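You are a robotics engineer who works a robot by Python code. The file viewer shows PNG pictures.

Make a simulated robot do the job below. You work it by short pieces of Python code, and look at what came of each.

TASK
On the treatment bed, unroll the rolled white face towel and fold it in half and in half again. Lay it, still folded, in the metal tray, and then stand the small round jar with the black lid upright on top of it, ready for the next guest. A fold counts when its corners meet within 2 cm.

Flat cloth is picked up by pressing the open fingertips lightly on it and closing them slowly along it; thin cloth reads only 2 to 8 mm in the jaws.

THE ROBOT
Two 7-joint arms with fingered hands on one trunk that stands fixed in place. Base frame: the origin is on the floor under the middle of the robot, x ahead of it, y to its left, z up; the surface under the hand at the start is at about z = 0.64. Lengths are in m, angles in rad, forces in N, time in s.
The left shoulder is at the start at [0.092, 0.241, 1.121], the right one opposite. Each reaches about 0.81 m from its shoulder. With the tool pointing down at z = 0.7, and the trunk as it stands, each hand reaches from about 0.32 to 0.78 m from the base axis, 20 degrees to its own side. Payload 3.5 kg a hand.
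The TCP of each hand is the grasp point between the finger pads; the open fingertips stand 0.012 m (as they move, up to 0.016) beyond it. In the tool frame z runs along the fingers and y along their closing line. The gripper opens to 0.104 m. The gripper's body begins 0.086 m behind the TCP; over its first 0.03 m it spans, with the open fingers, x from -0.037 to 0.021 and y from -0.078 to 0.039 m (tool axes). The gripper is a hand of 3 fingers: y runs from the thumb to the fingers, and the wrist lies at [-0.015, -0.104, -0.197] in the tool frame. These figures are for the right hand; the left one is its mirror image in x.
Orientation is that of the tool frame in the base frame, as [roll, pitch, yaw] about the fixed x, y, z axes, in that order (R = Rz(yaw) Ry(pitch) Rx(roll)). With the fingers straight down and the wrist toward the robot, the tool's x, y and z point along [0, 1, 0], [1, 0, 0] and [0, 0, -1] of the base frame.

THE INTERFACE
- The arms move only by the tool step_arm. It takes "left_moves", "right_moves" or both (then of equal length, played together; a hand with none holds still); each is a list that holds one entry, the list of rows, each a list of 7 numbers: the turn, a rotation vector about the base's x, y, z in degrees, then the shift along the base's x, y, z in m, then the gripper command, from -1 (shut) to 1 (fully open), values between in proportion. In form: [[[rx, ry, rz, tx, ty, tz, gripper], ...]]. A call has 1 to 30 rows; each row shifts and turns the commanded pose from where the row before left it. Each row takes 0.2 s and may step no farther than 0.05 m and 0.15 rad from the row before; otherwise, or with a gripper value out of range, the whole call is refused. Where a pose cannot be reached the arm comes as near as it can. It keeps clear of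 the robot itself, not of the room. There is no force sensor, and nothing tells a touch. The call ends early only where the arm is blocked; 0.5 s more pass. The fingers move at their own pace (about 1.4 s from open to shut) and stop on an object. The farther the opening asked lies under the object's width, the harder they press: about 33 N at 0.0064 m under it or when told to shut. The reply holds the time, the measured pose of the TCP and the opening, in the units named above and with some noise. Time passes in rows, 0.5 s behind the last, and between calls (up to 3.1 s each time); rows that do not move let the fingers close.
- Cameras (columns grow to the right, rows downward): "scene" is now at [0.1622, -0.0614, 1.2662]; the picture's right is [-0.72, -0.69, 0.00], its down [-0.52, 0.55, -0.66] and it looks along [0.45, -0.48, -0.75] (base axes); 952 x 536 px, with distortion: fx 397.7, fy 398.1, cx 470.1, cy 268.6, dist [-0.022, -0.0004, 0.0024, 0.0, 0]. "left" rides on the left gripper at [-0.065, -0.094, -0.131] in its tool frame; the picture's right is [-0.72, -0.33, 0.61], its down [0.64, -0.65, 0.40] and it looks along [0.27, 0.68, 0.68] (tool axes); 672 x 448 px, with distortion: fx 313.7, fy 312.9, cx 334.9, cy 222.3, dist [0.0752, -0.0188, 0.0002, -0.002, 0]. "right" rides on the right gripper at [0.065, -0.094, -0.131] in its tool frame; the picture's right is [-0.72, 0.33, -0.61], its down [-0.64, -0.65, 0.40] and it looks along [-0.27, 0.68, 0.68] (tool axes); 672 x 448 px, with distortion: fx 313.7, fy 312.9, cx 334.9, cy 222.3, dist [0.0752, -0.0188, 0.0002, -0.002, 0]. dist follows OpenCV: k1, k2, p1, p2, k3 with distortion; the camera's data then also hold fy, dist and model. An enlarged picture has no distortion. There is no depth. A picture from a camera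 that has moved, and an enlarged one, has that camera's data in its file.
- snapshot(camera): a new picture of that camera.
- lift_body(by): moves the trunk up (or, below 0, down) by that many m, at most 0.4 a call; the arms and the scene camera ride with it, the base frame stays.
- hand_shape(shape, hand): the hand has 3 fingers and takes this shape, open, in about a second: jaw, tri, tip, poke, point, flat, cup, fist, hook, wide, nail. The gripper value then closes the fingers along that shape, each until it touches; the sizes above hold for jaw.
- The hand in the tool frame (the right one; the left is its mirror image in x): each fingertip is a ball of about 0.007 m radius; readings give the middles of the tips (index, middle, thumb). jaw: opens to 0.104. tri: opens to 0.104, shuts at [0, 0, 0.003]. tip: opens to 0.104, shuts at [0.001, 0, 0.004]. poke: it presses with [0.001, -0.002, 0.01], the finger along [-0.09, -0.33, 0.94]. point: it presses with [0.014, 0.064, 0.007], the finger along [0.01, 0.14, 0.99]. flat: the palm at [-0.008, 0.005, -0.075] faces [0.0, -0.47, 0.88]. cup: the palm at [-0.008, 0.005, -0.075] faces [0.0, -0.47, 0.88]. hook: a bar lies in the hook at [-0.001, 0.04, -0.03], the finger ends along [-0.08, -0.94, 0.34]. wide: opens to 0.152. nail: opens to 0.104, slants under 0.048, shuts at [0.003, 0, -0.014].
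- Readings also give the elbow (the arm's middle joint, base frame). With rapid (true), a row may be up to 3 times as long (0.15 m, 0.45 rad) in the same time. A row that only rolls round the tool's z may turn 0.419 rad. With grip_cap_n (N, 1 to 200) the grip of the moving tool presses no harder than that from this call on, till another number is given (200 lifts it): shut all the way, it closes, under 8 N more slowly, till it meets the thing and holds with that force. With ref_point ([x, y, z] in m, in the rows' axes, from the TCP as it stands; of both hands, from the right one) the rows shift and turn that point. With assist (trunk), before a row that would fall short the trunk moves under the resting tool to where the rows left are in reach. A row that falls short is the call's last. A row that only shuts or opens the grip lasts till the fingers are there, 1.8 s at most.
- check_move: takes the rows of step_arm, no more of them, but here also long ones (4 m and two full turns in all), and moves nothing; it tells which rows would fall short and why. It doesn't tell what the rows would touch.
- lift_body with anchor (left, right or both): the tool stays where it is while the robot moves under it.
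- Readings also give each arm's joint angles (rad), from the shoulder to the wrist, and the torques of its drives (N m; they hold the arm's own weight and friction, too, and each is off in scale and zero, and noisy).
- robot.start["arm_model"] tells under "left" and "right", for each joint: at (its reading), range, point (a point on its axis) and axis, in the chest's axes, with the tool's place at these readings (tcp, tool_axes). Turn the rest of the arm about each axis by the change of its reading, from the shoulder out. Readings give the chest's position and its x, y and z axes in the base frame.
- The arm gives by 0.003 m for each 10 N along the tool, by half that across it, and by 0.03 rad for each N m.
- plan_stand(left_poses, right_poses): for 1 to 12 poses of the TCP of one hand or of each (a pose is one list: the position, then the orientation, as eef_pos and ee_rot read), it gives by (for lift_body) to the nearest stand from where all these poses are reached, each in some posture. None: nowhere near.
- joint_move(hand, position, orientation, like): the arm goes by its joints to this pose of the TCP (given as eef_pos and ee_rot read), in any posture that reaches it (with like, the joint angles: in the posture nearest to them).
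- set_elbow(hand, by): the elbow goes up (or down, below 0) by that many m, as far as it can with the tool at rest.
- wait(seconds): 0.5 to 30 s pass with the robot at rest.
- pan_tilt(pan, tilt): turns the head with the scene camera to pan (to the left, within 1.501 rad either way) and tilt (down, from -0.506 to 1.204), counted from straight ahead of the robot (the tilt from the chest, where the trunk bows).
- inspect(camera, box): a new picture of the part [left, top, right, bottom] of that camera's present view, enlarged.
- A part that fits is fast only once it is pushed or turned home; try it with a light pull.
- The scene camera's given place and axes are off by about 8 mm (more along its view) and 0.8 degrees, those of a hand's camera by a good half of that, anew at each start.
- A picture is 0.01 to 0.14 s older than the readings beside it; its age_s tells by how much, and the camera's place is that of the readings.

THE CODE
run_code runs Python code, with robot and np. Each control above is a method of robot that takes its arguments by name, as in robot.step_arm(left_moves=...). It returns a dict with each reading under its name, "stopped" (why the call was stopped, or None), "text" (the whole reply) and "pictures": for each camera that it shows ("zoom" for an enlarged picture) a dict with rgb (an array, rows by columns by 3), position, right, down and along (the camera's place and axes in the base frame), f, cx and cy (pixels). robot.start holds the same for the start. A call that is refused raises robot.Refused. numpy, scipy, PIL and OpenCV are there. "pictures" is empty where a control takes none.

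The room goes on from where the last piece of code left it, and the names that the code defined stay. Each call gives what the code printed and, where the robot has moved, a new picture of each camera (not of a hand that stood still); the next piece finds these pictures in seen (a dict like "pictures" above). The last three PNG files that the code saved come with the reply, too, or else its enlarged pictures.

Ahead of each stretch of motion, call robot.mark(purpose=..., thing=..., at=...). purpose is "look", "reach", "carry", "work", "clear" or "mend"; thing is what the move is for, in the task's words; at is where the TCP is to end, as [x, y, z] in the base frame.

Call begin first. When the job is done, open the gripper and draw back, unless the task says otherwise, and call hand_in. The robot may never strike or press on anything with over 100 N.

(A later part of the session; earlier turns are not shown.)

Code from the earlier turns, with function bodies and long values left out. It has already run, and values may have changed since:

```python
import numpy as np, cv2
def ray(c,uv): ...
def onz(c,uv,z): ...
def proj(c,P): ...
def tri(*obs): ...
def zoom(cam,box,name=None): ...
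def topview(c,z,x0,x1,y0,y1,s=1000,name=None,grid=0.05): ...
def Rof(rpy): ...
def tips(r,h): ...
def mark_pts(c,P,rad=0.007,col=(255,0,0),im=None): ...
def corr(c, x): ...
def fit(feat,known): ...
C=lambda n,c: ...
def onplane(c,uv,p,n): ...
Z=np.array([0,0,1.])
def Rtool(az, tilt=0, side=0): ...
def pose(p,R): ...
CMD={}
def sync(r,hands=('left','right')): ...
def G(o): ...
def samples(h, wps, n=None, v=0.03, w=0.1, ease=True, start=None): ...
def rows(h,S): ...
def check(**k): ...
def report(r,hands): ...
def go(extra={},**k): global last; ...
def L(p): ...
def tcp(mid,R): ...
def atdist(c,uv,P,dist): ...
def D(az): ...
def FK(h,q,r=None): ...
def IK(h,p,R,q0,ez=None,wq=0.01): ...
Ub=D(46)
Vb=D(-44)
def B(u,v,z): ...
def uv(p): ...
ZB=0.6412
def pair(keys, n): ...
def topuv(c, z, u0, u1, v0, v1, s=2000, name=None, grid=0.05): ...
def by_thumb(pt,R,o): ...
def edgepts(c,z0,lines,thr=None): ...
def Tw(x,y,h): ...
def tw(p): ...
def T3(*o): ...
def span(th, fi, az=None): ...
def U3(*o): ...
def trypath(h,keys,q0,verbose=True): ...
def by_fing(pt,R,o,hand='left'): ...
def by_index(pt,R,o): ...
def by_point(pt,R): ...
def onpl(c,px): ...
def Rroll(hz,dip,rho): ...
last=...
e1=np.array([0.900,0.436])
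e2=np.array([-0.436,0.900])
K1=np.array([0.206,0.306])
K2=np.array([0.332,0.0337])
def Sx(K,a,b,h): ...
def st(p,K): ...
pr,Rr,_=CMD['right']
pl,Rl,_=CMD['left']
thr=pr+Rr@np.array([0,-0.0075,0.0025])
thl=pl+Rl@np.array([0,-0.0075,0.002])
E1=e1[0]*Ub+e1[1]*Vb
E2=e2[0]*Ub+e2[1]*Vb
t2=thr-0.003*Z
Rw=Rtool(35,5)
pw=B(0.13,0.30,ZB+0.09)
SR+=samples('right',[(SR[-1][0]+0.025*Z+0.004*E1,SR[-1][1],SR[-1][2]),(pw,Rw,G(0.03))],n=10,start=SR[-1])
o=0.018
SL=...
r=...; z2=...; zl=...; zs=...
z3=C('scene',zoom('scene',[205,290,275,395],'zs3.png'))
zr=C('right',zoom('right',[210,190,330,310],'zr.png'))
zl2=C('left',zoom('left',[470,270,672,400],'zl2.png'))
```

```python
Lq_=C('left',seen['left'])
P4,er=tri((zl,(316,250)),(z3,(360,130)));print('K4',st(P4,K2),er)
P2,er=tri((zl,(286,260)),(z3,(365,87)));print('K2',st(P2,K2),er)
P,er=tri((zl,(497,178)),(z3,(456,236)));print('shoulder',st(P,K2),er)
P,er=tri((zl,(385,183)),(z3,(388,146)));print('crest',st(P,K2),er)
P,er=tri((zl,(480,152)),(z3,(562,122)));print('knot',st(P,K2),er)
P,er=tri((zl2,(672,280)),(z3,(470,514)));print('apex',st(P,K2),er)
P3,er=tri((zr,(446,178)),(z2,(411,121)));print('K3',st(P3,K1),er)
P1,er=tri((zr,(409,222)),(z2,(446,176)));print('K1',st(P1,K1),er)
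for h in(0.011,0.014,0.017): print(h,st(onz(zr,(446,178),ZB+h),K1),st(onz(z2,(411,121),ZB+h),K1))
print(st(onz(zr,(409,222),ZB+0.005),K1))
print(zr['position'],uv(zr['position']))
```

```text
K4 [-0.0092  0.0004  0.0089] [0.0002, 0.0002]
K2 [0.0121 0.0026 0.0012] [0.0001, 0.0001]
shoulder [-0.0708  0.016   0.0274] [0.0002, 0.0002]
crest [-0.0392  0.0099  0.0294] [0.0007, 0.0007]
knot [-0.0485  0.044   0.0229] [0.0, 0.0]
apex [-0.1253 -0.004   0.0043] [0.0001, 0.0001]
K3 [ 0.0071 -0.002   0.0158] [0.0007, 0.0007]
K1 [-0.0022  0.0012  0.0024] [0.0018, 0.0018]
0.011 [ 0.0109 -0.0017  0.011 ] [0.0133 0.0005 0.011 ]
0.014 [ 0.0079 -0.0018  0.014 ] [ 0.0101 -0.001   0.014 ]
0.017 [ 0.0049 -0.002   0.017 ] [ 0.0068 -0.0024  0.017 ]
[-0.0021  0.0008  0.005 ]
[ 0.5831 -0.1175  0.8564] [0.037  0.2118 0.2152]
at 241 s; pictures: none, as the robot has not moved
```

```python
HZ=-69.8
def Rp_(rho,dip=58): return Rroll(HZ,dip,rho)
o=0.043
R1=Rp_(8.5)
w=[(by_thumb(Sx(K2,-0.036,-0.035,0.035),Rroll(-58,52,30),0.038),Rroll(-58,52,30),G(0.038)),
   (by_thumb(Sx(K2,-0.036,-0.012,0.022),R1,o),R1,G(o)),
   (by_thumb(Sx(K2,-0.034,0.004,0.015),R1,o),R1,G(o)),
   (by_thumb(Sx(K2,-0.033,0.010,0.0098),R1,o),R1,G(o))]
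SL=samples('left',w,n=17)
p,R,g=SL[-1]
print([st(p+R@np.array(a),K2) for a in[(-0.006,o/2+0.007,0.004),(0.011,o/2+0.007,0.004),(0,-o/2-0.007,0.003)]])
trypath('left',[(s[0],s[1]) for s in SL[::3]+[SL[-1]]],last['left_joint angles'])
r=check(left=SL)
```

```text
[array([0.0225, 0.0227, 0.0166]), array([0.025 , 0.0084, 0.0077]), array([-0.033 ,  0.01  ,  0.0098])]
    [ 1.63  1.39 -1.72  2.07 -1.07 -0.42  2.74] err 0.0000 0.0 elbow [0.25 0.53 0.88] wrist [0.448 0.377 0.752]
    [ 1.75  1.38 -1.8   2.1  -0.7  -0.39  2.51] err 0.0000 0.0 elbow [0.26 0.53 0.89] wrist [0.452 0.369 0.768]
    [ 1.96  1.34 -1.96  2.12 -0.24 -0.4   2.25] err 0.0000 0.0 elbow [0.27 0.53 0.9 ] wrist [0.464 0.356 0.788]
    [ 2.14  1.26 -2.1   2.11  0.15 -0.46  2.09] err 0.0000 0.0 elbow [0.29 0.52 0.92] wrist [0.479 0.342 0.806]
    [ 2.25  1.14 -2.19  2.06  0.44 -0.53  2.02] err 0.0000 0.0 elbow [0.32 0.5  0.93] wrist [0.501 0.321 0.817]
    [ 2.2   1.02 -2.16  2.    0.47 -0.58  2.08] err 0.0000 0.0 elbow [0.35 0.49 0.93] wrist [0.519 0.295 0.809]
    [ 2.19  1.02 -2.16  1.99  0.46 -0.58  2.08] err 0.0000 0.0 elbow [0.36 0.48 0.93] wrist [0.52  0.293 0.807]
every row is in reach
left fingertips at the last pose, as now bent (base frame): [[0.68, 0.204, 0.657], [0.678, 0.218, 0.648], [0.637, 0.2, 0.651]]
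at 241 s; pictures: scene
```

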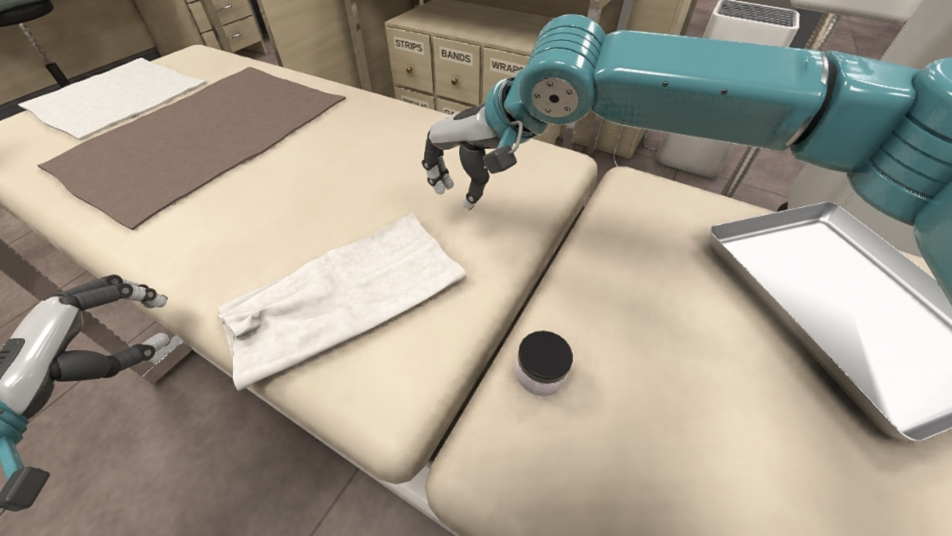

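```python
robot.mark(purpose='mend',thing='white face towel: bring the bottom corner in to the top one',at=L(SL[-1][0]))
r=go(left=SL)
print([st(t,K2) for t in tips(r,'left')])
zl=C('left',zoom('left',[280,190,470,400],'zl.png'))
z3=C('scene',zoom('scene',[185,270,275,375],'zs3.png'))
```

```text
left pos [0.6578 0.2059 0.6559] err mm [-1.7  0.4  0.1] rot err [ 0. -0. -0.] open 0.0425 
   q [2.138, 1.038, -2.098, 1.998, 0.478, -0.592, 2.037] tau [9.52, 0.14, 6.49, 0.34, -0.21, 0.2, -0.34] elbow [0.3557, 0.4897, 0.923]
t 244.5 stopped None chest [0.1596, 0.0007, 0.9278] []
[array([0.0202, 0.0216, 0.0159]), array([0.0231, 0.0072, 0.0079]), array([-0.0349,  0.0094,  0.0096])]
at 245 s; pictures: scene, left, zl.png, zs3.png
```

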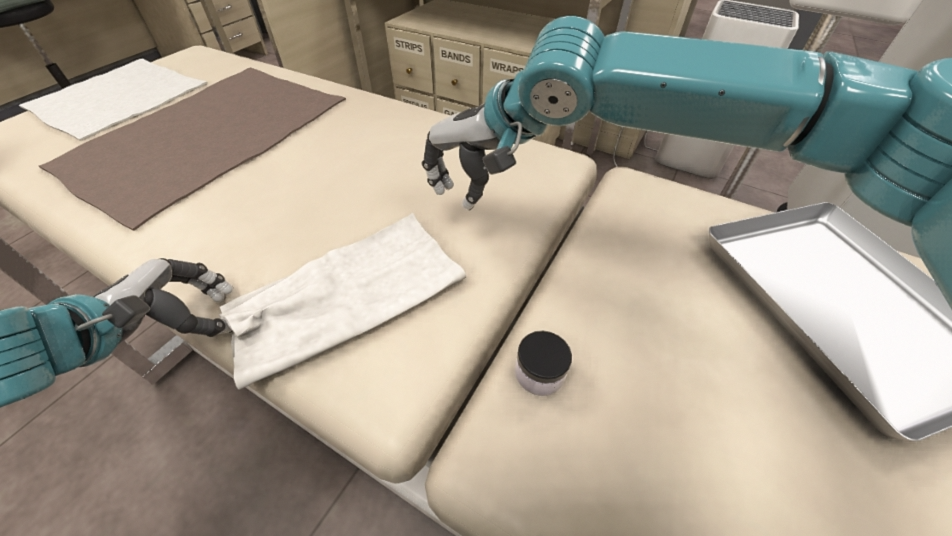

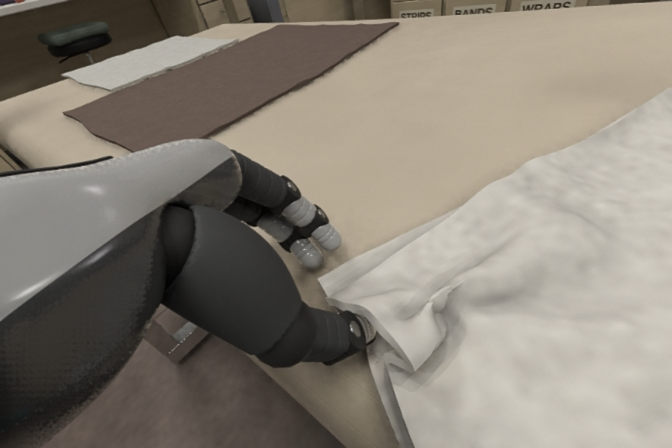

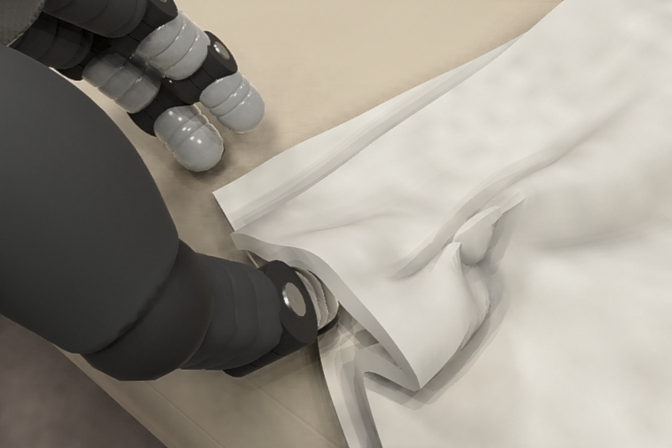

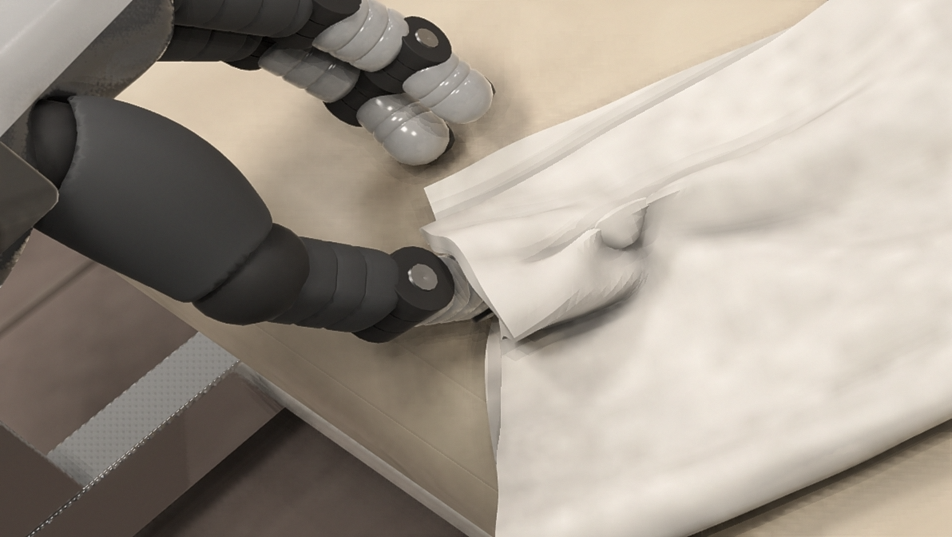

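```python
thp=Sx(K2,-0.033,0.010,0.0092)
SL=[]
for o in np.linspace(0.043,0.021,7)[1:]:
    d=o+0.014;rho=np.degrees(np.arcsin(0.0083/d))
    R=Rp_(rho);SL.append((by_thumb(thp,R,o),R,G(o)))
p,R,g=SL[-1];print([st(p+R@np.array(a),K2) for a in[(-0.006,o/2+0.007,0.004),(0.011,o/2+0.007,0.004)]])
robot.mark(purpose='mend',thing='white face towel: pleat the bottom corner',at=L(SL[-1][0]))
r=go(left=SL,extra=dict(grip_cap_n=6))
print([st(t,K2) for t in tips(r,'left')])
zl=C('left',zoom('left',[280,190,470,400],'zl.png'))
z3=C('scene',zoom('scene',[185,270,275,375],'zs3.png'))
```

```text
[array([-0.0004,  0.0225,  0.0158]), array([0.0036, 0.0085, 0.0071])]
left pos [0.647  0.2021 0.6543] err mm [-2.   0.4 -0.8] rot err [-0.3 -0.  -0.2] open 0.0285 
   q [2.11, 1.073, -2.087, 2.026, 0.396, -0.541, 2.007] tau [8.71, 0.32, 6.08, 0.34, -0.05, 0.24, -0.32] elbow [0.3438, 0.4931, 0.9181]
t 246.2 stopped None chest [0.1596, 0.0007, 0.9278] []
[array([0.0002, 0.022 , 0.0167]), array([0.0067, 0.0085, 0.0068]), array([-0.0364,  0.009 ,  0.0095])]
at 246 s; pictures: scene, left, zl.png, zs3.png
```

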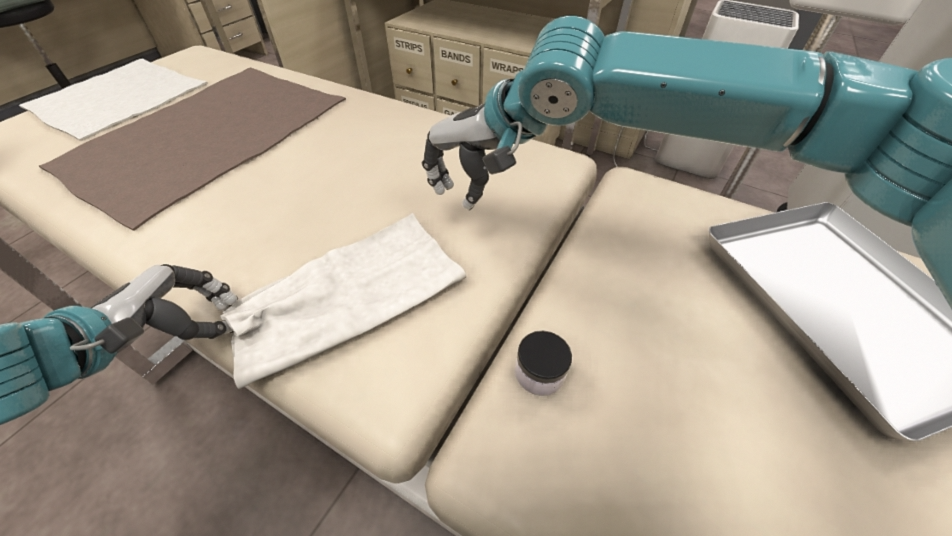

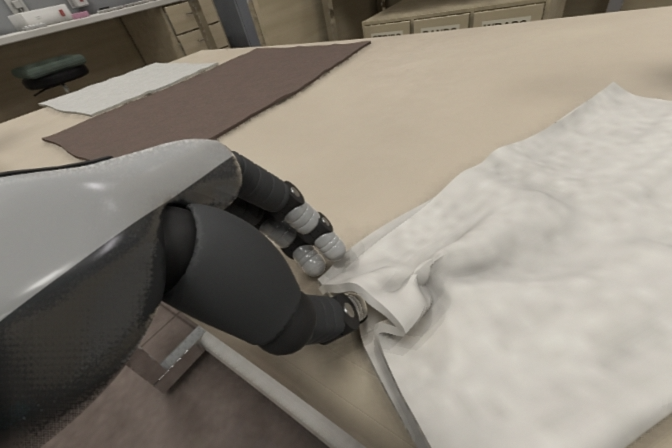

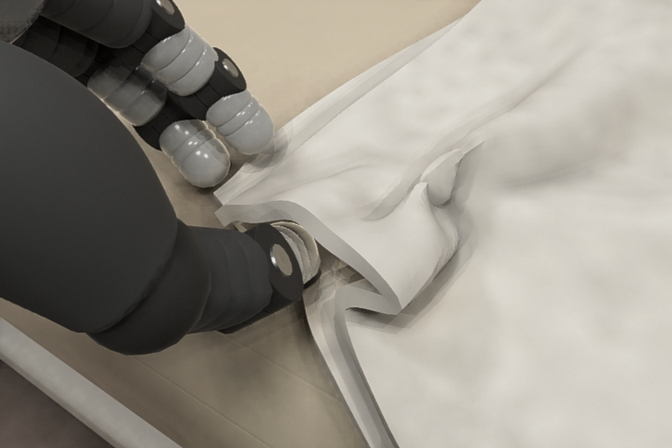

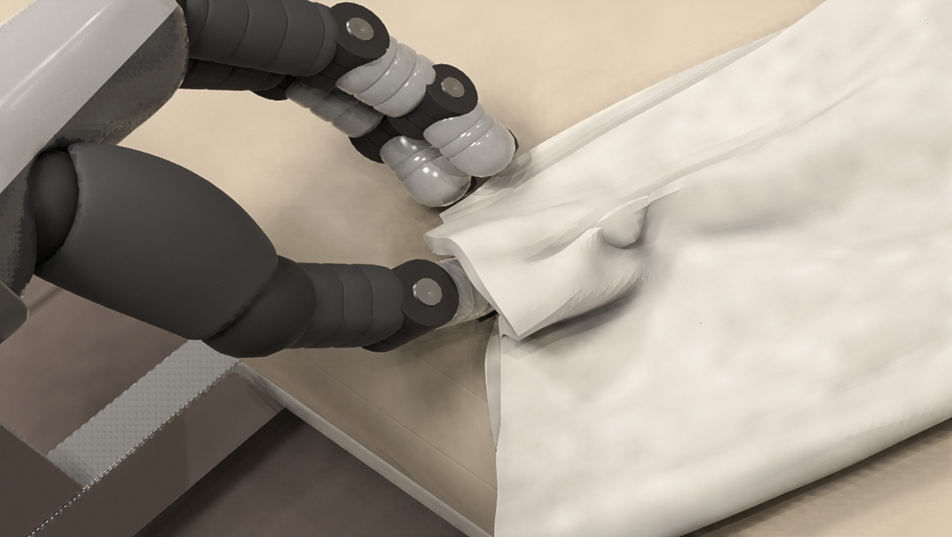

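```python
SL=[]
R=Rp_(14)
for o,hh in zip([0.017,0.013,0.009,0.005,0.002],[0.0105,0.011,0.0115,0.012,0.0125]):
    SL.append((by_thumb(Sx(K2,-0.0325+0.15*(0.021-o),0.010,hh),R,max(o,0.005)),R,G(o)))
SL+=[(SL[-1][0],R,-1.0)]*3
robot.mark(purpose='mend',thing='white face towel: pleat the bottom corner',at=L(SL[-1][0]))
r=go(left=SL)
print([st(t,K2) for t in tips(r,'left')])
zl=C('left',zoom('left',[280,210,440,370],'zl.png'))
z3=C('scene',zoom('scene',[195,280,265,355],'zs3.png'))
```

```text
left pos [0.6438 0.2028 0.6563] err mm [-0.5  1.1 -1.2] rot err [-0.3  0.1  0. ] open 0.0169 
   q [2.11, 1.087, -2.086, 2.046, 0.396, -0.55, 2.004] tau [9.46, -0.19, 7.07, 0.32, -0.26, 0.26, -0.29] elbow [0.3399, 0.4964, 0.9158]
t 248.5 stopped None chest [0.1598, 0.0007, 0.9278] []
[array([-0.01  ,  0.0183,  0.0168]), array([-0.0042,  0.0045,  0.0089]), array([-0.031 ,  0.0082,  0.0137])]
at 248 s; pictures: scene, left, zl.png, zs3.png
```

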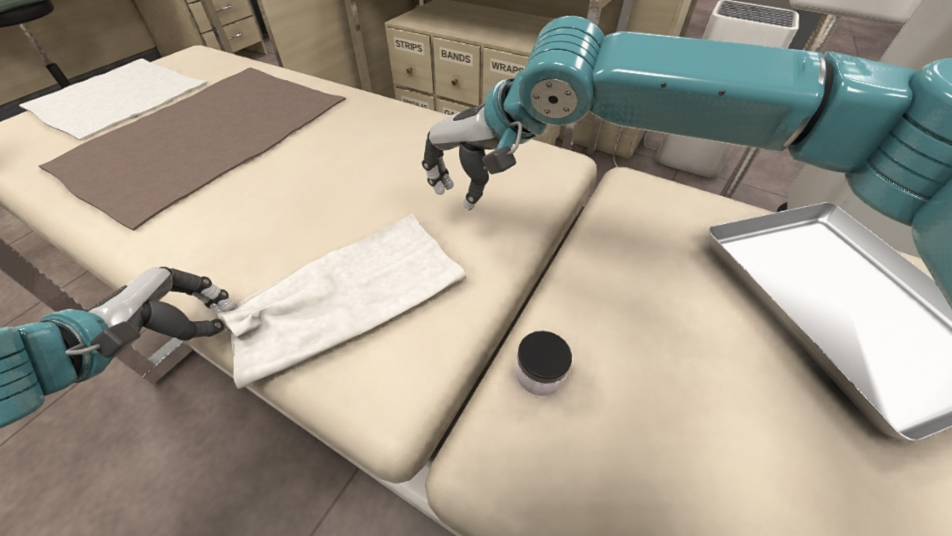

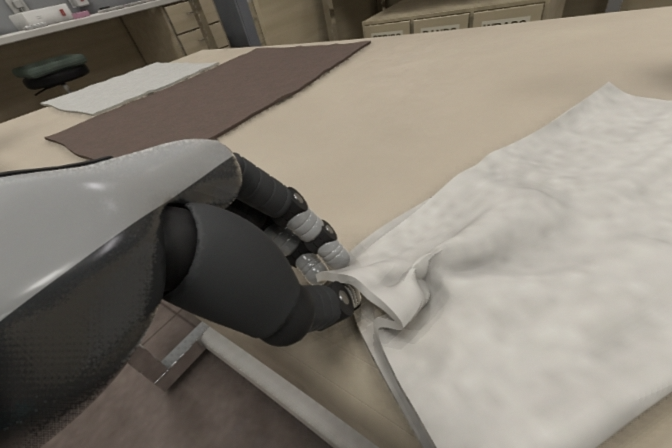

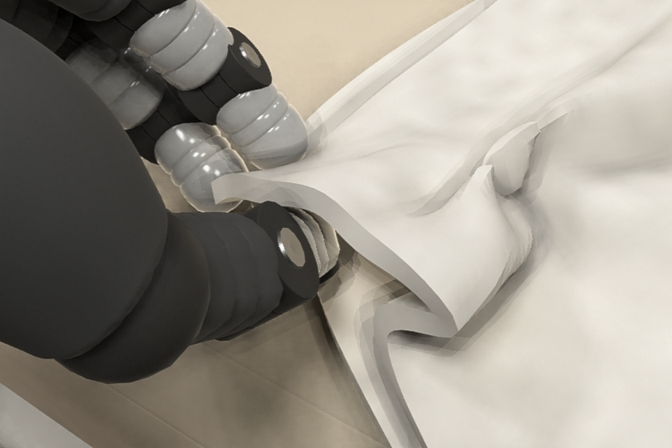

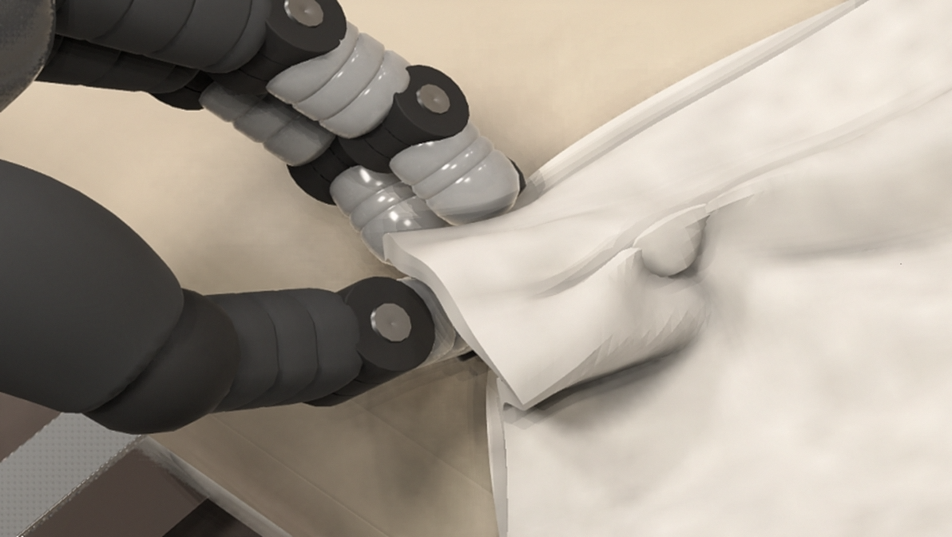

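```python
p,R,g=CMD['left']
r=go(left=[(p+0.0005*Z,R,-1.0)]*3,extra=dict(grip_cap_n=10))
print([st(t,K2) for t in tips(r,'left')])
zl=C('left',zoom('left',[280,210,440,370],'zl.png'))
z3=C('scene',zoom('scene',[195,280,265,355],'zs3.png'))
```

```text
left pos [0.6435 0.2036 0.6567] err mm [-0.8  1.9 -1.3] rot err [-0.3  0.1  0. ] open 0.0095 
   q [2.114, 1.089, -2.086, 2.047, 0.4, -0.55, 2.0] tau [9.4, 0.34, 7.15, 0.3, -0.27, 0.25, -0.29] elbow [0.3404, 0.4967, 0.9166]
t 249.6 stopped None chest [0.1598, 0.0007, 0.9278] []
[array([-0.0132,  0.0173,  0.0171]), array([-0.0088,  0.0018,  0.0089]), array([-0.027 ,  0.0078,  0.0148])]
at 250 s; pictures: scene, left, zl.png, zs3.png
```

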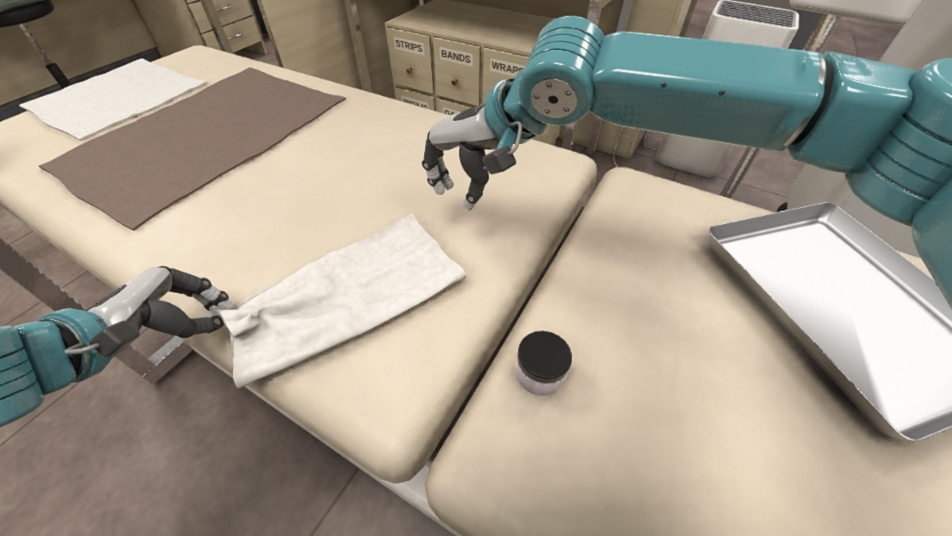

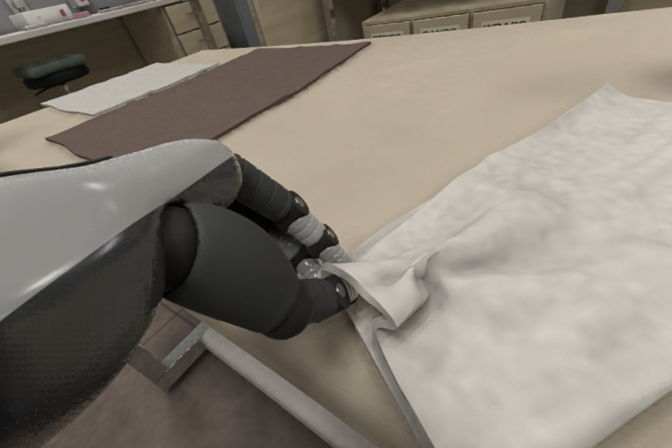

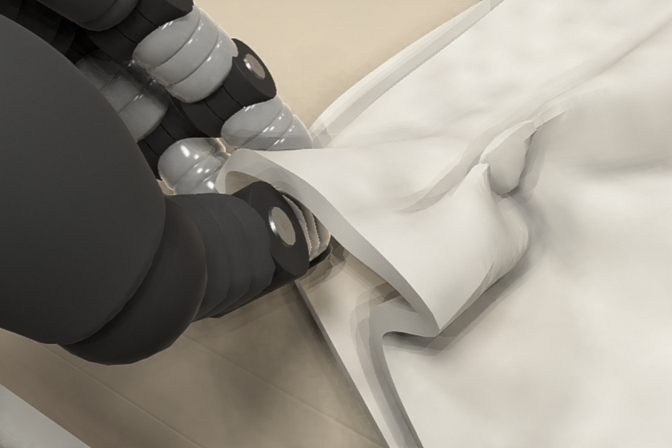

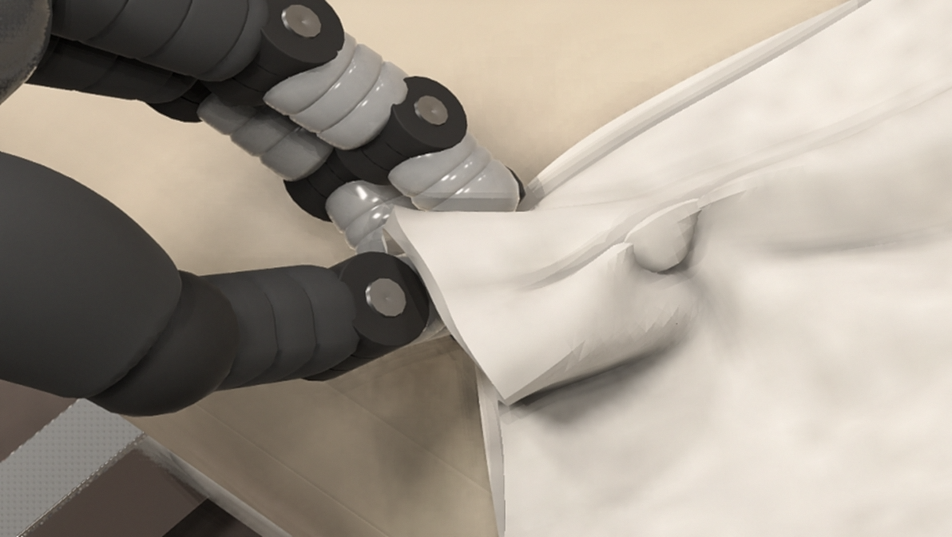

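```python
p,R,g=CMD['left']
SL=samples('left',[(p+0.004*E1+0.001*Z,R,G(0.03))],n=4,ease=False)
Rb_=Rroll(-52,48,50)
pb=Sx(K2,-0.05,-0.058,0.045)
SL+=samples('left',[(p+0.004*E1-0.016*E2+0.008*Z,R,G(0.032)),(pb,Rb_,G(0.04))],n=11,start=SL[-1])
r=check(left=SL)
if 'every row' in r['text']:
    robot.mark(purpose='clear',thing='white face towel',at=L(pb))
    r=go(left=SL)
    zl=C('left',zoom('left',[300,170,540,370],'zl.png'))
    z3=C('scene',zoom('scene',[205,290,275,395],'zs3.png'))
```

```text
every row is in reach
left fingertips at the last pose, as now bent (base frame): [[0.598, 0.249, 0.691], [0.604, 0.264, 0.685], [0.585, 0.255, 0.682]]
left pos [0.5913 0.256  0.6859] err mm [-1.6  0.4 -0.3] rot err [ 0.1  0.  -0.4] open 0.0393 
   q [1.658, 1.475, -1.74, 2.178, -0.738, -0.295, 2.512] tau [5.86, 3.13, 6.64, 1.09, 0.05, -0.36, -0.33] elbow [0.2308, 0.5387, 0.8927]
t 254.2 stopped None chest [0.1597, 0.0007, 0.9278] []
at 254 s; pictures: scene, left, zl.png, zs3.png
```

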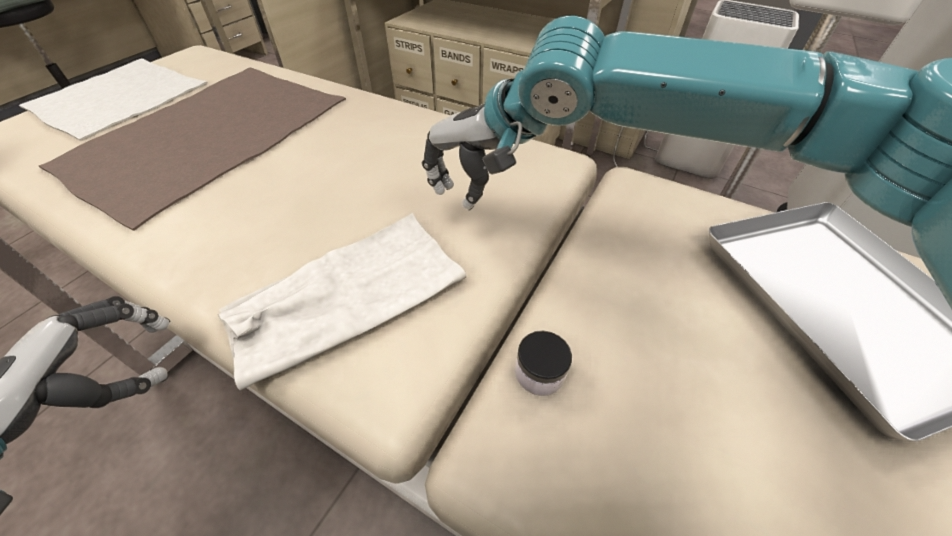

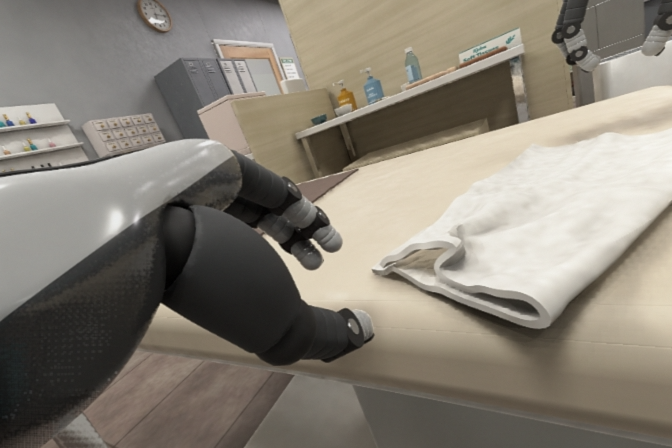

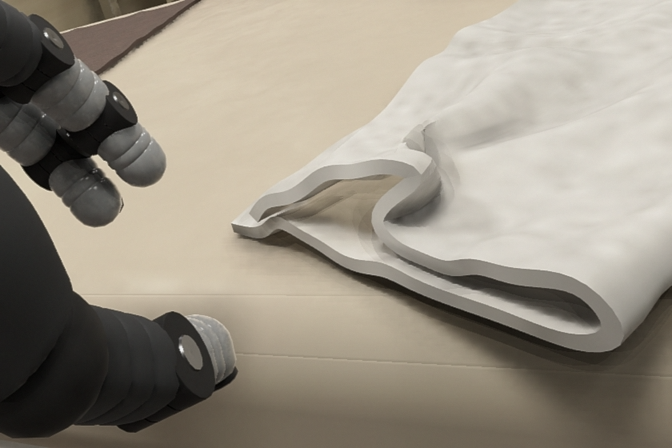

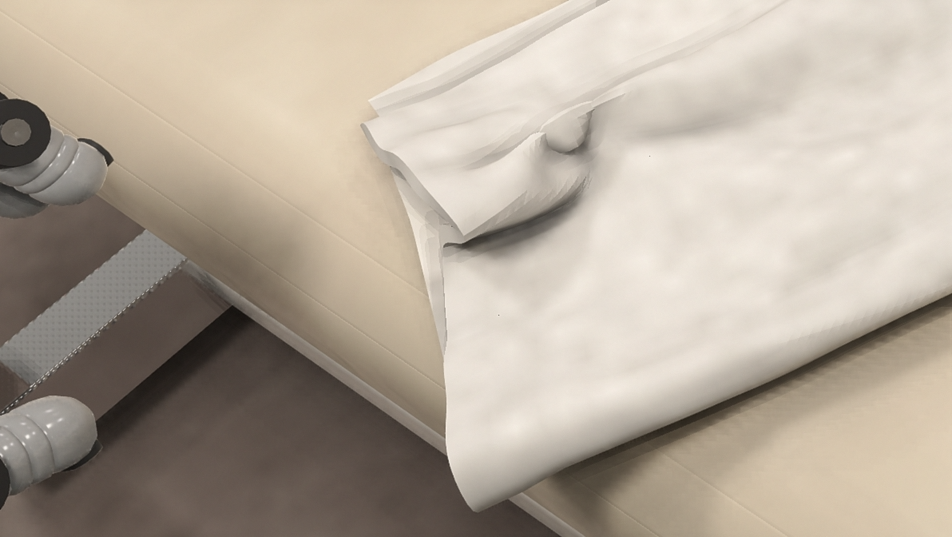

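```python
P4,er=tri((zl,(250,211)),(z3,(361,125)));print('K4',st(P4,K2),er)
P2,er=tri((zl,(232,223)),(z3,(369,101)));print('K2',st(P2,K2),er)
Pa,er=tri((zl,(618,335)),(z3,(476,512)));print('apex',st(Pa,K2),uv(Pa),er)
for a in[(385,235),(440,262),(480,265),(520,268),(560,275)]:
    best=min((tri((zl,a),(z3,(444+ (8 if y>430 else 0)*(y-430)/40,y))) for y in range(250,480,2)),key=lambda q:q[1][0])
    print('top',a,st(best[0],K2),uv(best[0]),best[1])
for a in[(330,255),(380,272),(450,297),(520,322),(580,345)]:
    print('bot',a,st(onz(zl,a,ZB+0.002),K2),uv(onz(zl,a,ZB+0.002)))
z2=C('scene',zoom('scene',[370,190,480,290],'zs2.png'))
print('K3',st(onz(z2,(411,121),ZB+0.014),K1))
```

```text
K4 [-0.0086  0.0005  0.0109] [0.0001, 0.0001]
K2 [0.0066 0.0019 0.0024] [0.0003, 0.0003]
apex [-0.1252 -0.0038  0.0042] [ 0.221  -0.0243  0.0042] [0.0001, 0.0001]
top (385, 235) [-0.0596  0.0069  0.0084] [0.2753 0.014  0.0084] [0.0001, 0.0001]
top (440, 262) [-0.081   0.0015  0.0077] [ 0.2585 -0.0003  0.0077] [0.0, 0.0]
top (480, 265) [-0.0938 -0.0001  0.0111] [ 0.2476 -0.0073  0.0111] [0.0, 0.0]
top (520, 268) [-0.105  -0.0014  0.0141] [ 0.2382 -0.0134  0.0141] [0.0001, 0.0001]
top (560, 275) [-0.1147 -0.0024  0.0153] [ 0.2298 -0.0185  0.0153] [0.0, 0.0]
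bot (330, 255) [-0.043  -0.0007  0.002 ] [0.2937 0.0143 0.002 ]
bot (380, 272) [-0.0628 -0.0022  0.002 ] [0.2764 0.0044 0.002 ]
bot (450, 297) [-0.0861 -0.0043  0.002 ] [ 0.2564 -0.0077  0.002 ]
bot (520, 322) [-0.1052 -0.006   0.002 ] [ 0.24   -0.0175  0.002 ]
bot (580, 345) [-0.1191 -0.0077  0.002 ] [ 0.2282 -0.0252  0.002 ]
K3 [ 0.0114 -0.0003  0.014 ]
at 254 s; pictures: zs2.png
```

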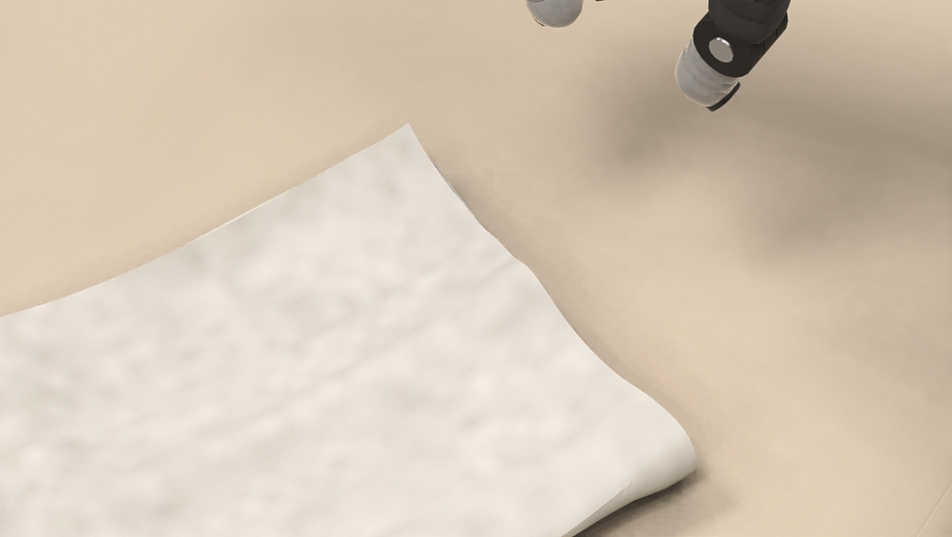

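```python
for side,t0,t1 in [(25,30,-32),(38,30,-35),(50,30,-38)]:
    print(side,t0,t1)
    ks=[(-0.086,-0.01,0.004,t0),(-0.085,0.015,0.05,t0*0.8+t1*0.2),(-0.084,0.06,0.10,t0*0.6+t1*0.4),(-0.082,0.14,0.125,t0*0.3+t1*0.7),(-0.08,0.22,0.095,t1),(-0.079,0.272,0.04,t1)]
    keys=[(Sx(K2,a,b,h),Rtool(HZ,t,side)) for a,b,h,t in ks]
    trypath('left',keys,last['left_joint angles'])
    print('cam',[np.round(uv(p+R@np.array([-0.065,-0.094,-0.131])),2) for p,R in keys])
```

```text
25 30 -32
    [ 1.63  1.32 -1.74  2.13 -1.44 -0.09  2.23] err 0.0000 0.0 elbow [0.27 0.53 0.87] wrist [0.447 0.346 0.753]
    [ 1.39  1.21 -1.15  2.24 -2.15  0.54  2.99] err 0.0000 0.0 elbow [0.29 0.51 0.85] wrist [0.466 0.297 0.836]
    [ 1.49  0.87 -0.95  2.19 -2.1   1.16  2.99] err 0.0000 0.0 elbow [0.37 0.46 0.82] wrist [0.495 0.223 0.916]
    [ 1.79  0.39 -1.1   1.82 -2.11  1.57  2.99] err 0.0000 0.0 elbow [0.46 0.33 0.86] wrist [0.545 0.09  0.971]
    [ 1.91 -0.06 -1.27  1.2  -2.15  1.66  2.83] err 0.0000 0.0 elbow [0.48 0.2  0.89] wrist [ 0.598 -0.049  0.949]
    [ 1.86 -0.28 -1.33  0.82 -2.21  1.48  2.73] err 0.0000 0.0 elbow [0.46 0.13 0.88] wrist [ 0.617 -0.097  0.894]
cam [array([ 0.21, -0.18,  0.04]), array([ 0.2 , -0.15,  0.11]), array([ 0.17, -0.09,  0.18]), array([0.12, 0.01, 0.24]), array([0.07, 0.12, 0.22]), array([0.05, 0.17, 0.17])]
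38 30 -35
    [ 1.7   1.29 -1.94  2.22 -1.   -0.42  1.59] err 0.0000 0.0 elbow [0.28 0.52 0.87] wrist [0.413 0.323 0.736]
    [ 2.4   1.08 -2.43  2.36 -0.21 -0.56  1.09] err 0.0000 0.0 elbow [0.33 0.5  0.96] wrist [0.431 0.276 0.818]
    [ 2.77  0.65 -2.52  2.32  0.33 -0.6   1.04] err 0.0000 0.0 elbow [0.38 0.41 1.07] wrist [0.459 0.204 0.898]
    [ 2.8   0.2  -2.33  1.95  1.27 -0.64  0.41] err 0.0000 0.0 elbow [0.41 0.28 1.11] wrist [0.509 0.074 0.953]
    [ 2.52 -0.17 -2.19  1.35  1.67 -1.02 -0.12] err 0.0000 0.0 elbow [0.44 0.17 1.04] wrist [ 0.561 -0.062  0.931]
    [ 2.31 -0.36 -2.23  1.01  1.66 -1.01 -0.21] err 0.0000 0.0 elbow [0.45 0.11 0.98] wrist [ 0.58  -0.11   0.876]
cam [array([ 0.19, -0.17,  0.01]), array([ 0.18, -0.14,  0.08]), array([ 0.15, -0.09,  0.16]), array([0.11, 0.  , 0.21]), array([0.06, 0.1 , 0.2 ]), array([0.04, 0.15, 0.15])]
50 30 -38
    [ 1.58  1.24 -1.94  2.26 -1.03 -0.71  1.4 ] err 0.0000 0.0 elbow [0.29 0.52 0.86] wrist [0.388 0.299 0.713]
    [ 1.99  1.14 -2.08  2.42 -0.31 -0.8   0.84] err 0.0000 0.0 elbow [0.33 0.5  0.9 ] wrist [0.404 0.257 0.794]
    [ 2.32  0.84 -2.08  2.41  0.31 -1.    0.6 ] err 0.0000 0.0 elbow [0.39 0.45 0.97] wrist [0.431 0.189 0.874]
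    [ 2.44  0.37 -1.96  2.06  0.91 -1.14  0.3 ] err 0.0000 0.0 elbow [0.45 0.33 1.02] wrist [0.478 0.064 0.93 ]
    [ 2.32 -0.07 -1.94  1.48  1.2  -1.28 -0.1 ] err 0.0000 0.0 elbow [0.47 0.19 0.99] wrist [ 0.529 -0.067  0.91 ]
    [ 2.16 -0.27 -2.    1.15  1.16 -1.21 -0.17] err 0.0000 0.0 elbow [0.46 0.13 0.94] wrist [ 0.548 -0.116  0.855]
cam [array([ 0.17, -0.16, -0.01]), array([ 0.16, -0.14,  0.06]), array([ 0.14, -0.1 ,  0.13]), array([ 0.1 , -0.01,  0.19]), array([0.06, 0.09, 0.18]), array([0.04, 0.13, 0.12])]
at 254 s; pictures: none, as the robot has not moved
```

```python
SIDE=50;A1=-0.086
def span2(th,fi,side=SIDE):
    d=fi-th;a_=np.degrees(np.arctan2(d[1],d[0]));t=np.degrees(np.arctan2(d[2],np.hypot(*d[:2])))
    R=Rtool(a_,t,side);return ((th+fi)/2-0.003*R[:,2],R,G(np.linalg.norm(d)-0.014))
def sp(te,thh,fe,fh): return span2(Sx(K2,A1,te,thh),Sx(K2,A1,fe,fh))
k0=sp(-0.045,-0.004,0.016,0.040);k1=sp(-0.031,-0.022,0.026,0.0168)
SL=samples('left',[k0,k1],n=15)
drag=[sp(-0.031+0.006*s,-0.022+0.007*s,0.026-0.024*s,0.0168-0.0022*s) for s in np.linspace(0,1,8)[1:]]
SL+=drag
for s in(k1,drag[-1]):
    p,R,g=s;o=(g+1)*0.052
    print([ (st(p+R@np.array(a),K2),round(uv(p+R@np.array(a))[1],4)) for a in[(-0.006,o/2+0.007,0.004),(0.011,o/2+0.007,0.004),(0,-o/2-0.007,0.003)]])
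trypath('left',[(s[0],s[1]) for s in SL[::3]],last['left_joint angles'])
Rw=Rtool(52,10);pw=B(0.05,0.41,ZB+0.09)
SR=samples('right',[(pw,Rw,G(0.03))],n=12);SR+=[SR[-1]]*(len(SL)-12)
r=check(left=SL,right=SR)
```

```text
[(array([-0.0891,  0.029 ,  0.0125]), np.float64(0.0209)), (array([-0.0782,  0.0216,  0.0232]), np.float64(0.0191)), (array([-0.086, -0.031, -0.022]), np.float64(-0.0317))]
[(array([-0.0891,  0.0059,  0.0111]), np.float64(0.0001)), (array([-0.0782, -0.0038,  0.0198]), np.float64(-0.0038)), (array([-0.086, -0.025, -0.015]), np.float64(-0.0263))]
    [ 1.66  1.47 -1.75  2.19 -0.72 -0.32  2.48] err 0.0000 0.0 elbow [0.23 0.54 0.89] wrist [0.425 0.377 0.772]
    [ 1.64  1.48 -1.77  2.25 -0.85 -0.4   2.32] err 0.0000 0.0 elbow [0.23 0.54 0.89] wrist [0.408 0.368 0.767]
    [ 1.61  1.45 -1.81  2.29 -0.98 -0.52  2.09] err 0.0000 0.0 elbow [0.23 0.54 0.89] wrist [0.394 0.351 0.755]
    [ 1.57  1.38 -1.86  2.3  -1.09 -0.63  1.83] err 0.0000 0.0 elbow [0.25 0.53 0.87] wrist [0.386 0.331 0.736]
    [ 1.53  1.28 -1.9   2.27 -1.18 -0.73  1.57] err 0.0000 0.0 elbow [0.27 0.52 0.86] wrist [0.382 0.309 0.712]
    [ 1.5   1.21 -1.91  2.21 -1.19 -0.77  1.56] err 0.0000 0.0 elbow [0.29 0.51 0.84] wrist [0.386 0.299 0.693]
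    [ 1.47  1.21 -1.91  2.17 -1.33 -0.82  1.72] err 0.0000 0.0 elbow [0.28 0.51 0.84] wrist [0.383 0.306 0.68 ]
    [ 1.42  1.19 -1.92  2.1  -1.49 -0.93  1.92] err 0.0000 0.0 elbow [0.28 0.51 0.83] wrist [0.38  0.313 0.658]
every row is in reach
left fingertips at the last pose, as now bent (base frame): [[0.578, 0.179, 0.656], [0.585, 0.191, 0.665], [0.567, 0.219, 0.62]]
right fingertips at the last pose, as now bent (base frame): [[0.744, -0.225, 0.731], [0.757, -0.235, 0.731], [0.721, -0.264, 0.724]]
at 254 s; pictures: scene
```

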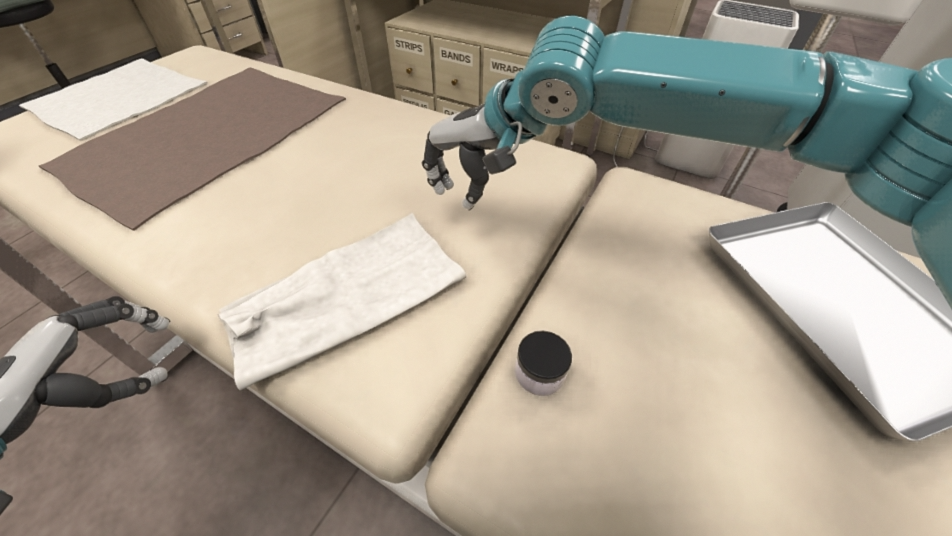

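```python
A1=-0.090
k0=sp(-0.045,-0.004,0.016,0.040);k1=sp(-0.030,-0.022,0.026,0.0172)
SL=samples('left',[k0,k1],n=15)
drag=[sp(-0.030+0.006*s,-0.022+0.007*s,0.026-0.024*s,0.0172-0.0022*s) for s in np.linspace(0,1,8)[1:]]
SL+=drag
robot.mark(purpose='reach',thing='near end of the white face towel',at=L(SL[-1][0]))
r=go(left=SL,right=SR,extra=dict(grip_cap_n=12))
print([st(t,K2) for t in tips(r,'left')])
zl=C('left',zoom('left',[280,150,500,380],'zl.png'))
z3=C('scene',zoom('scene',[150,290,300,430],'zs3.png'))
```

```text
left pos [0.5647 0.1989 0.6414] err mm [-4.2  0.6 -1.1] rot err [ 0.4  0.1 -0.3] open 0.0301 
   q [1.442, 1.194, -1.96, 2.117, -1.517, -0.963, 1.934] tau [6.31, 3.87, 4.88, 2.74, -0.2, -0.57, -0.29] elbow [0.2849, 0.5101, 0.832]
right pos [ 0.7359 -0.2449  0.7302] err mm [ 1.2  0.9 -1. ] rot err [-0.2 -0.1  0.1] open 0.0312 
   q [1.916, 0.859, -1.405, 1.285, 1.923, -0.915, -0.637] tau [14.33, 0.42, 6.45, 0.35, 0.41, 0.53, 0.04] elbow [0.3982, -0.4485, 0.8946]
t 259.1 stopped None chest [0.1608, 0.0016, 0.9258] []
[array([-0.0963,  0.0057,  0.0128]), array([-0.0857, -0.0043,  0.021 ]), array([-0.0936, -0.0266, -0.0172])]
at 259 s; pictures: scene, right, left, zl.png, zs3.png
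```

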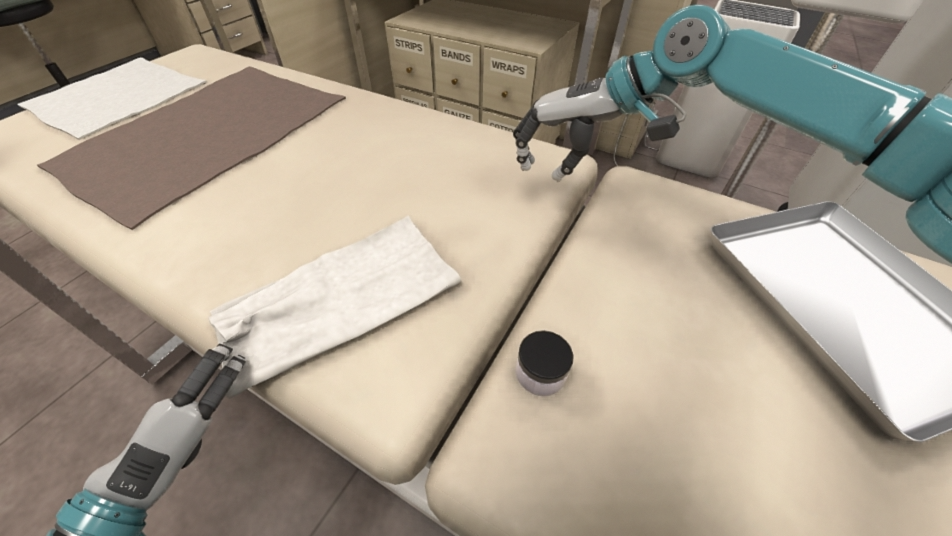

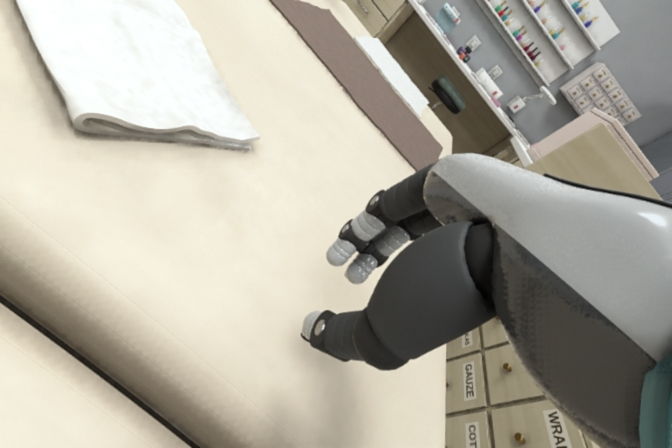

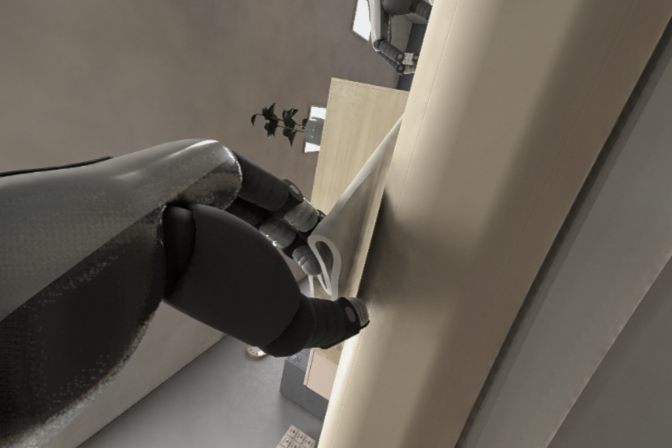

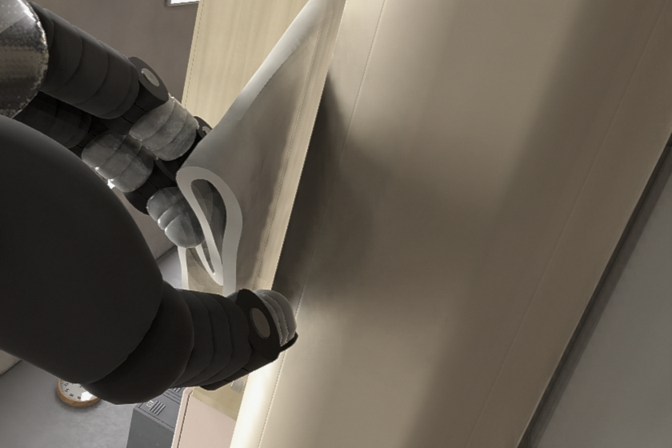

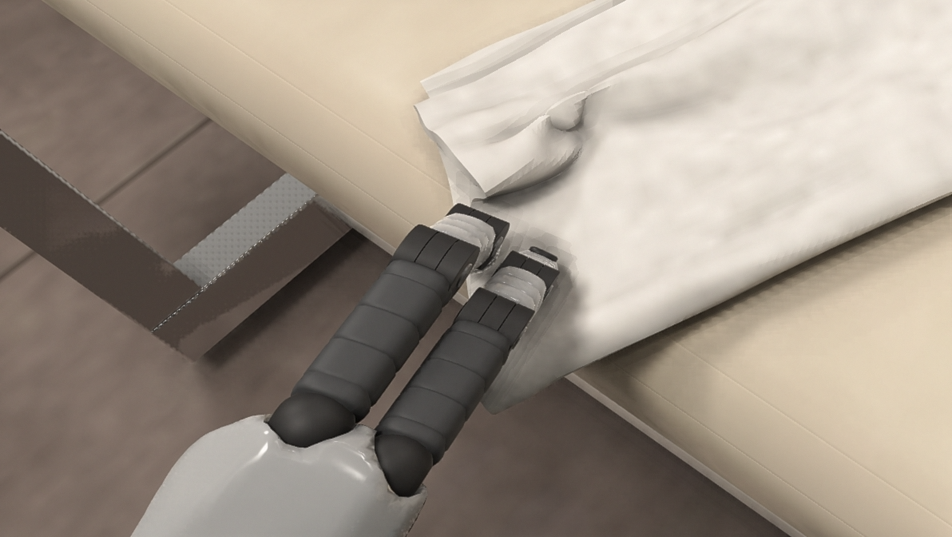

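```python
Pa,er=tri((zl,(187,168)),(z3,(492,413)));print('apex',st(Pa,K2),er)
print('K4',st(onz(z3,(415,105),ZB+0.011),K2),'K2',st(onz(z3,(421,81),ZB+0.003),K2),'edge',st(onz(z3,(467,277),ZB+0.012),K2))
P=Pa;nn=E2.copy()
for px in[(236,230),(230,280),(215,270)]:
    o_,d_=ray(zl,px);print(st(o_+d_*((P+0.002*E2-o_)@nn)/(d_@nn),K2))
z2=C('scene',zoom('scene',[370,195,480,295],'zs2.png'))
zr=C('right',zoom('right',[50,70,280,190],'zr.png'))
```

```text
apex [-0.1283 -0.0172  0.0079] [0.0031, 0.0031]
K4 [-0.008  -0.0089  0.011 ] K2 [ 0.0094 -0.0072  0.003 ] edge [-0.0846 -0.0091  0.012 ]
[-0.1048 -0.0152 -0.0016]
[-0.08   -0.0152  0.0005]
[-0.0815 -0.0152  0.0056]
at 259 s; pictures: zs2.png, zr.png
```

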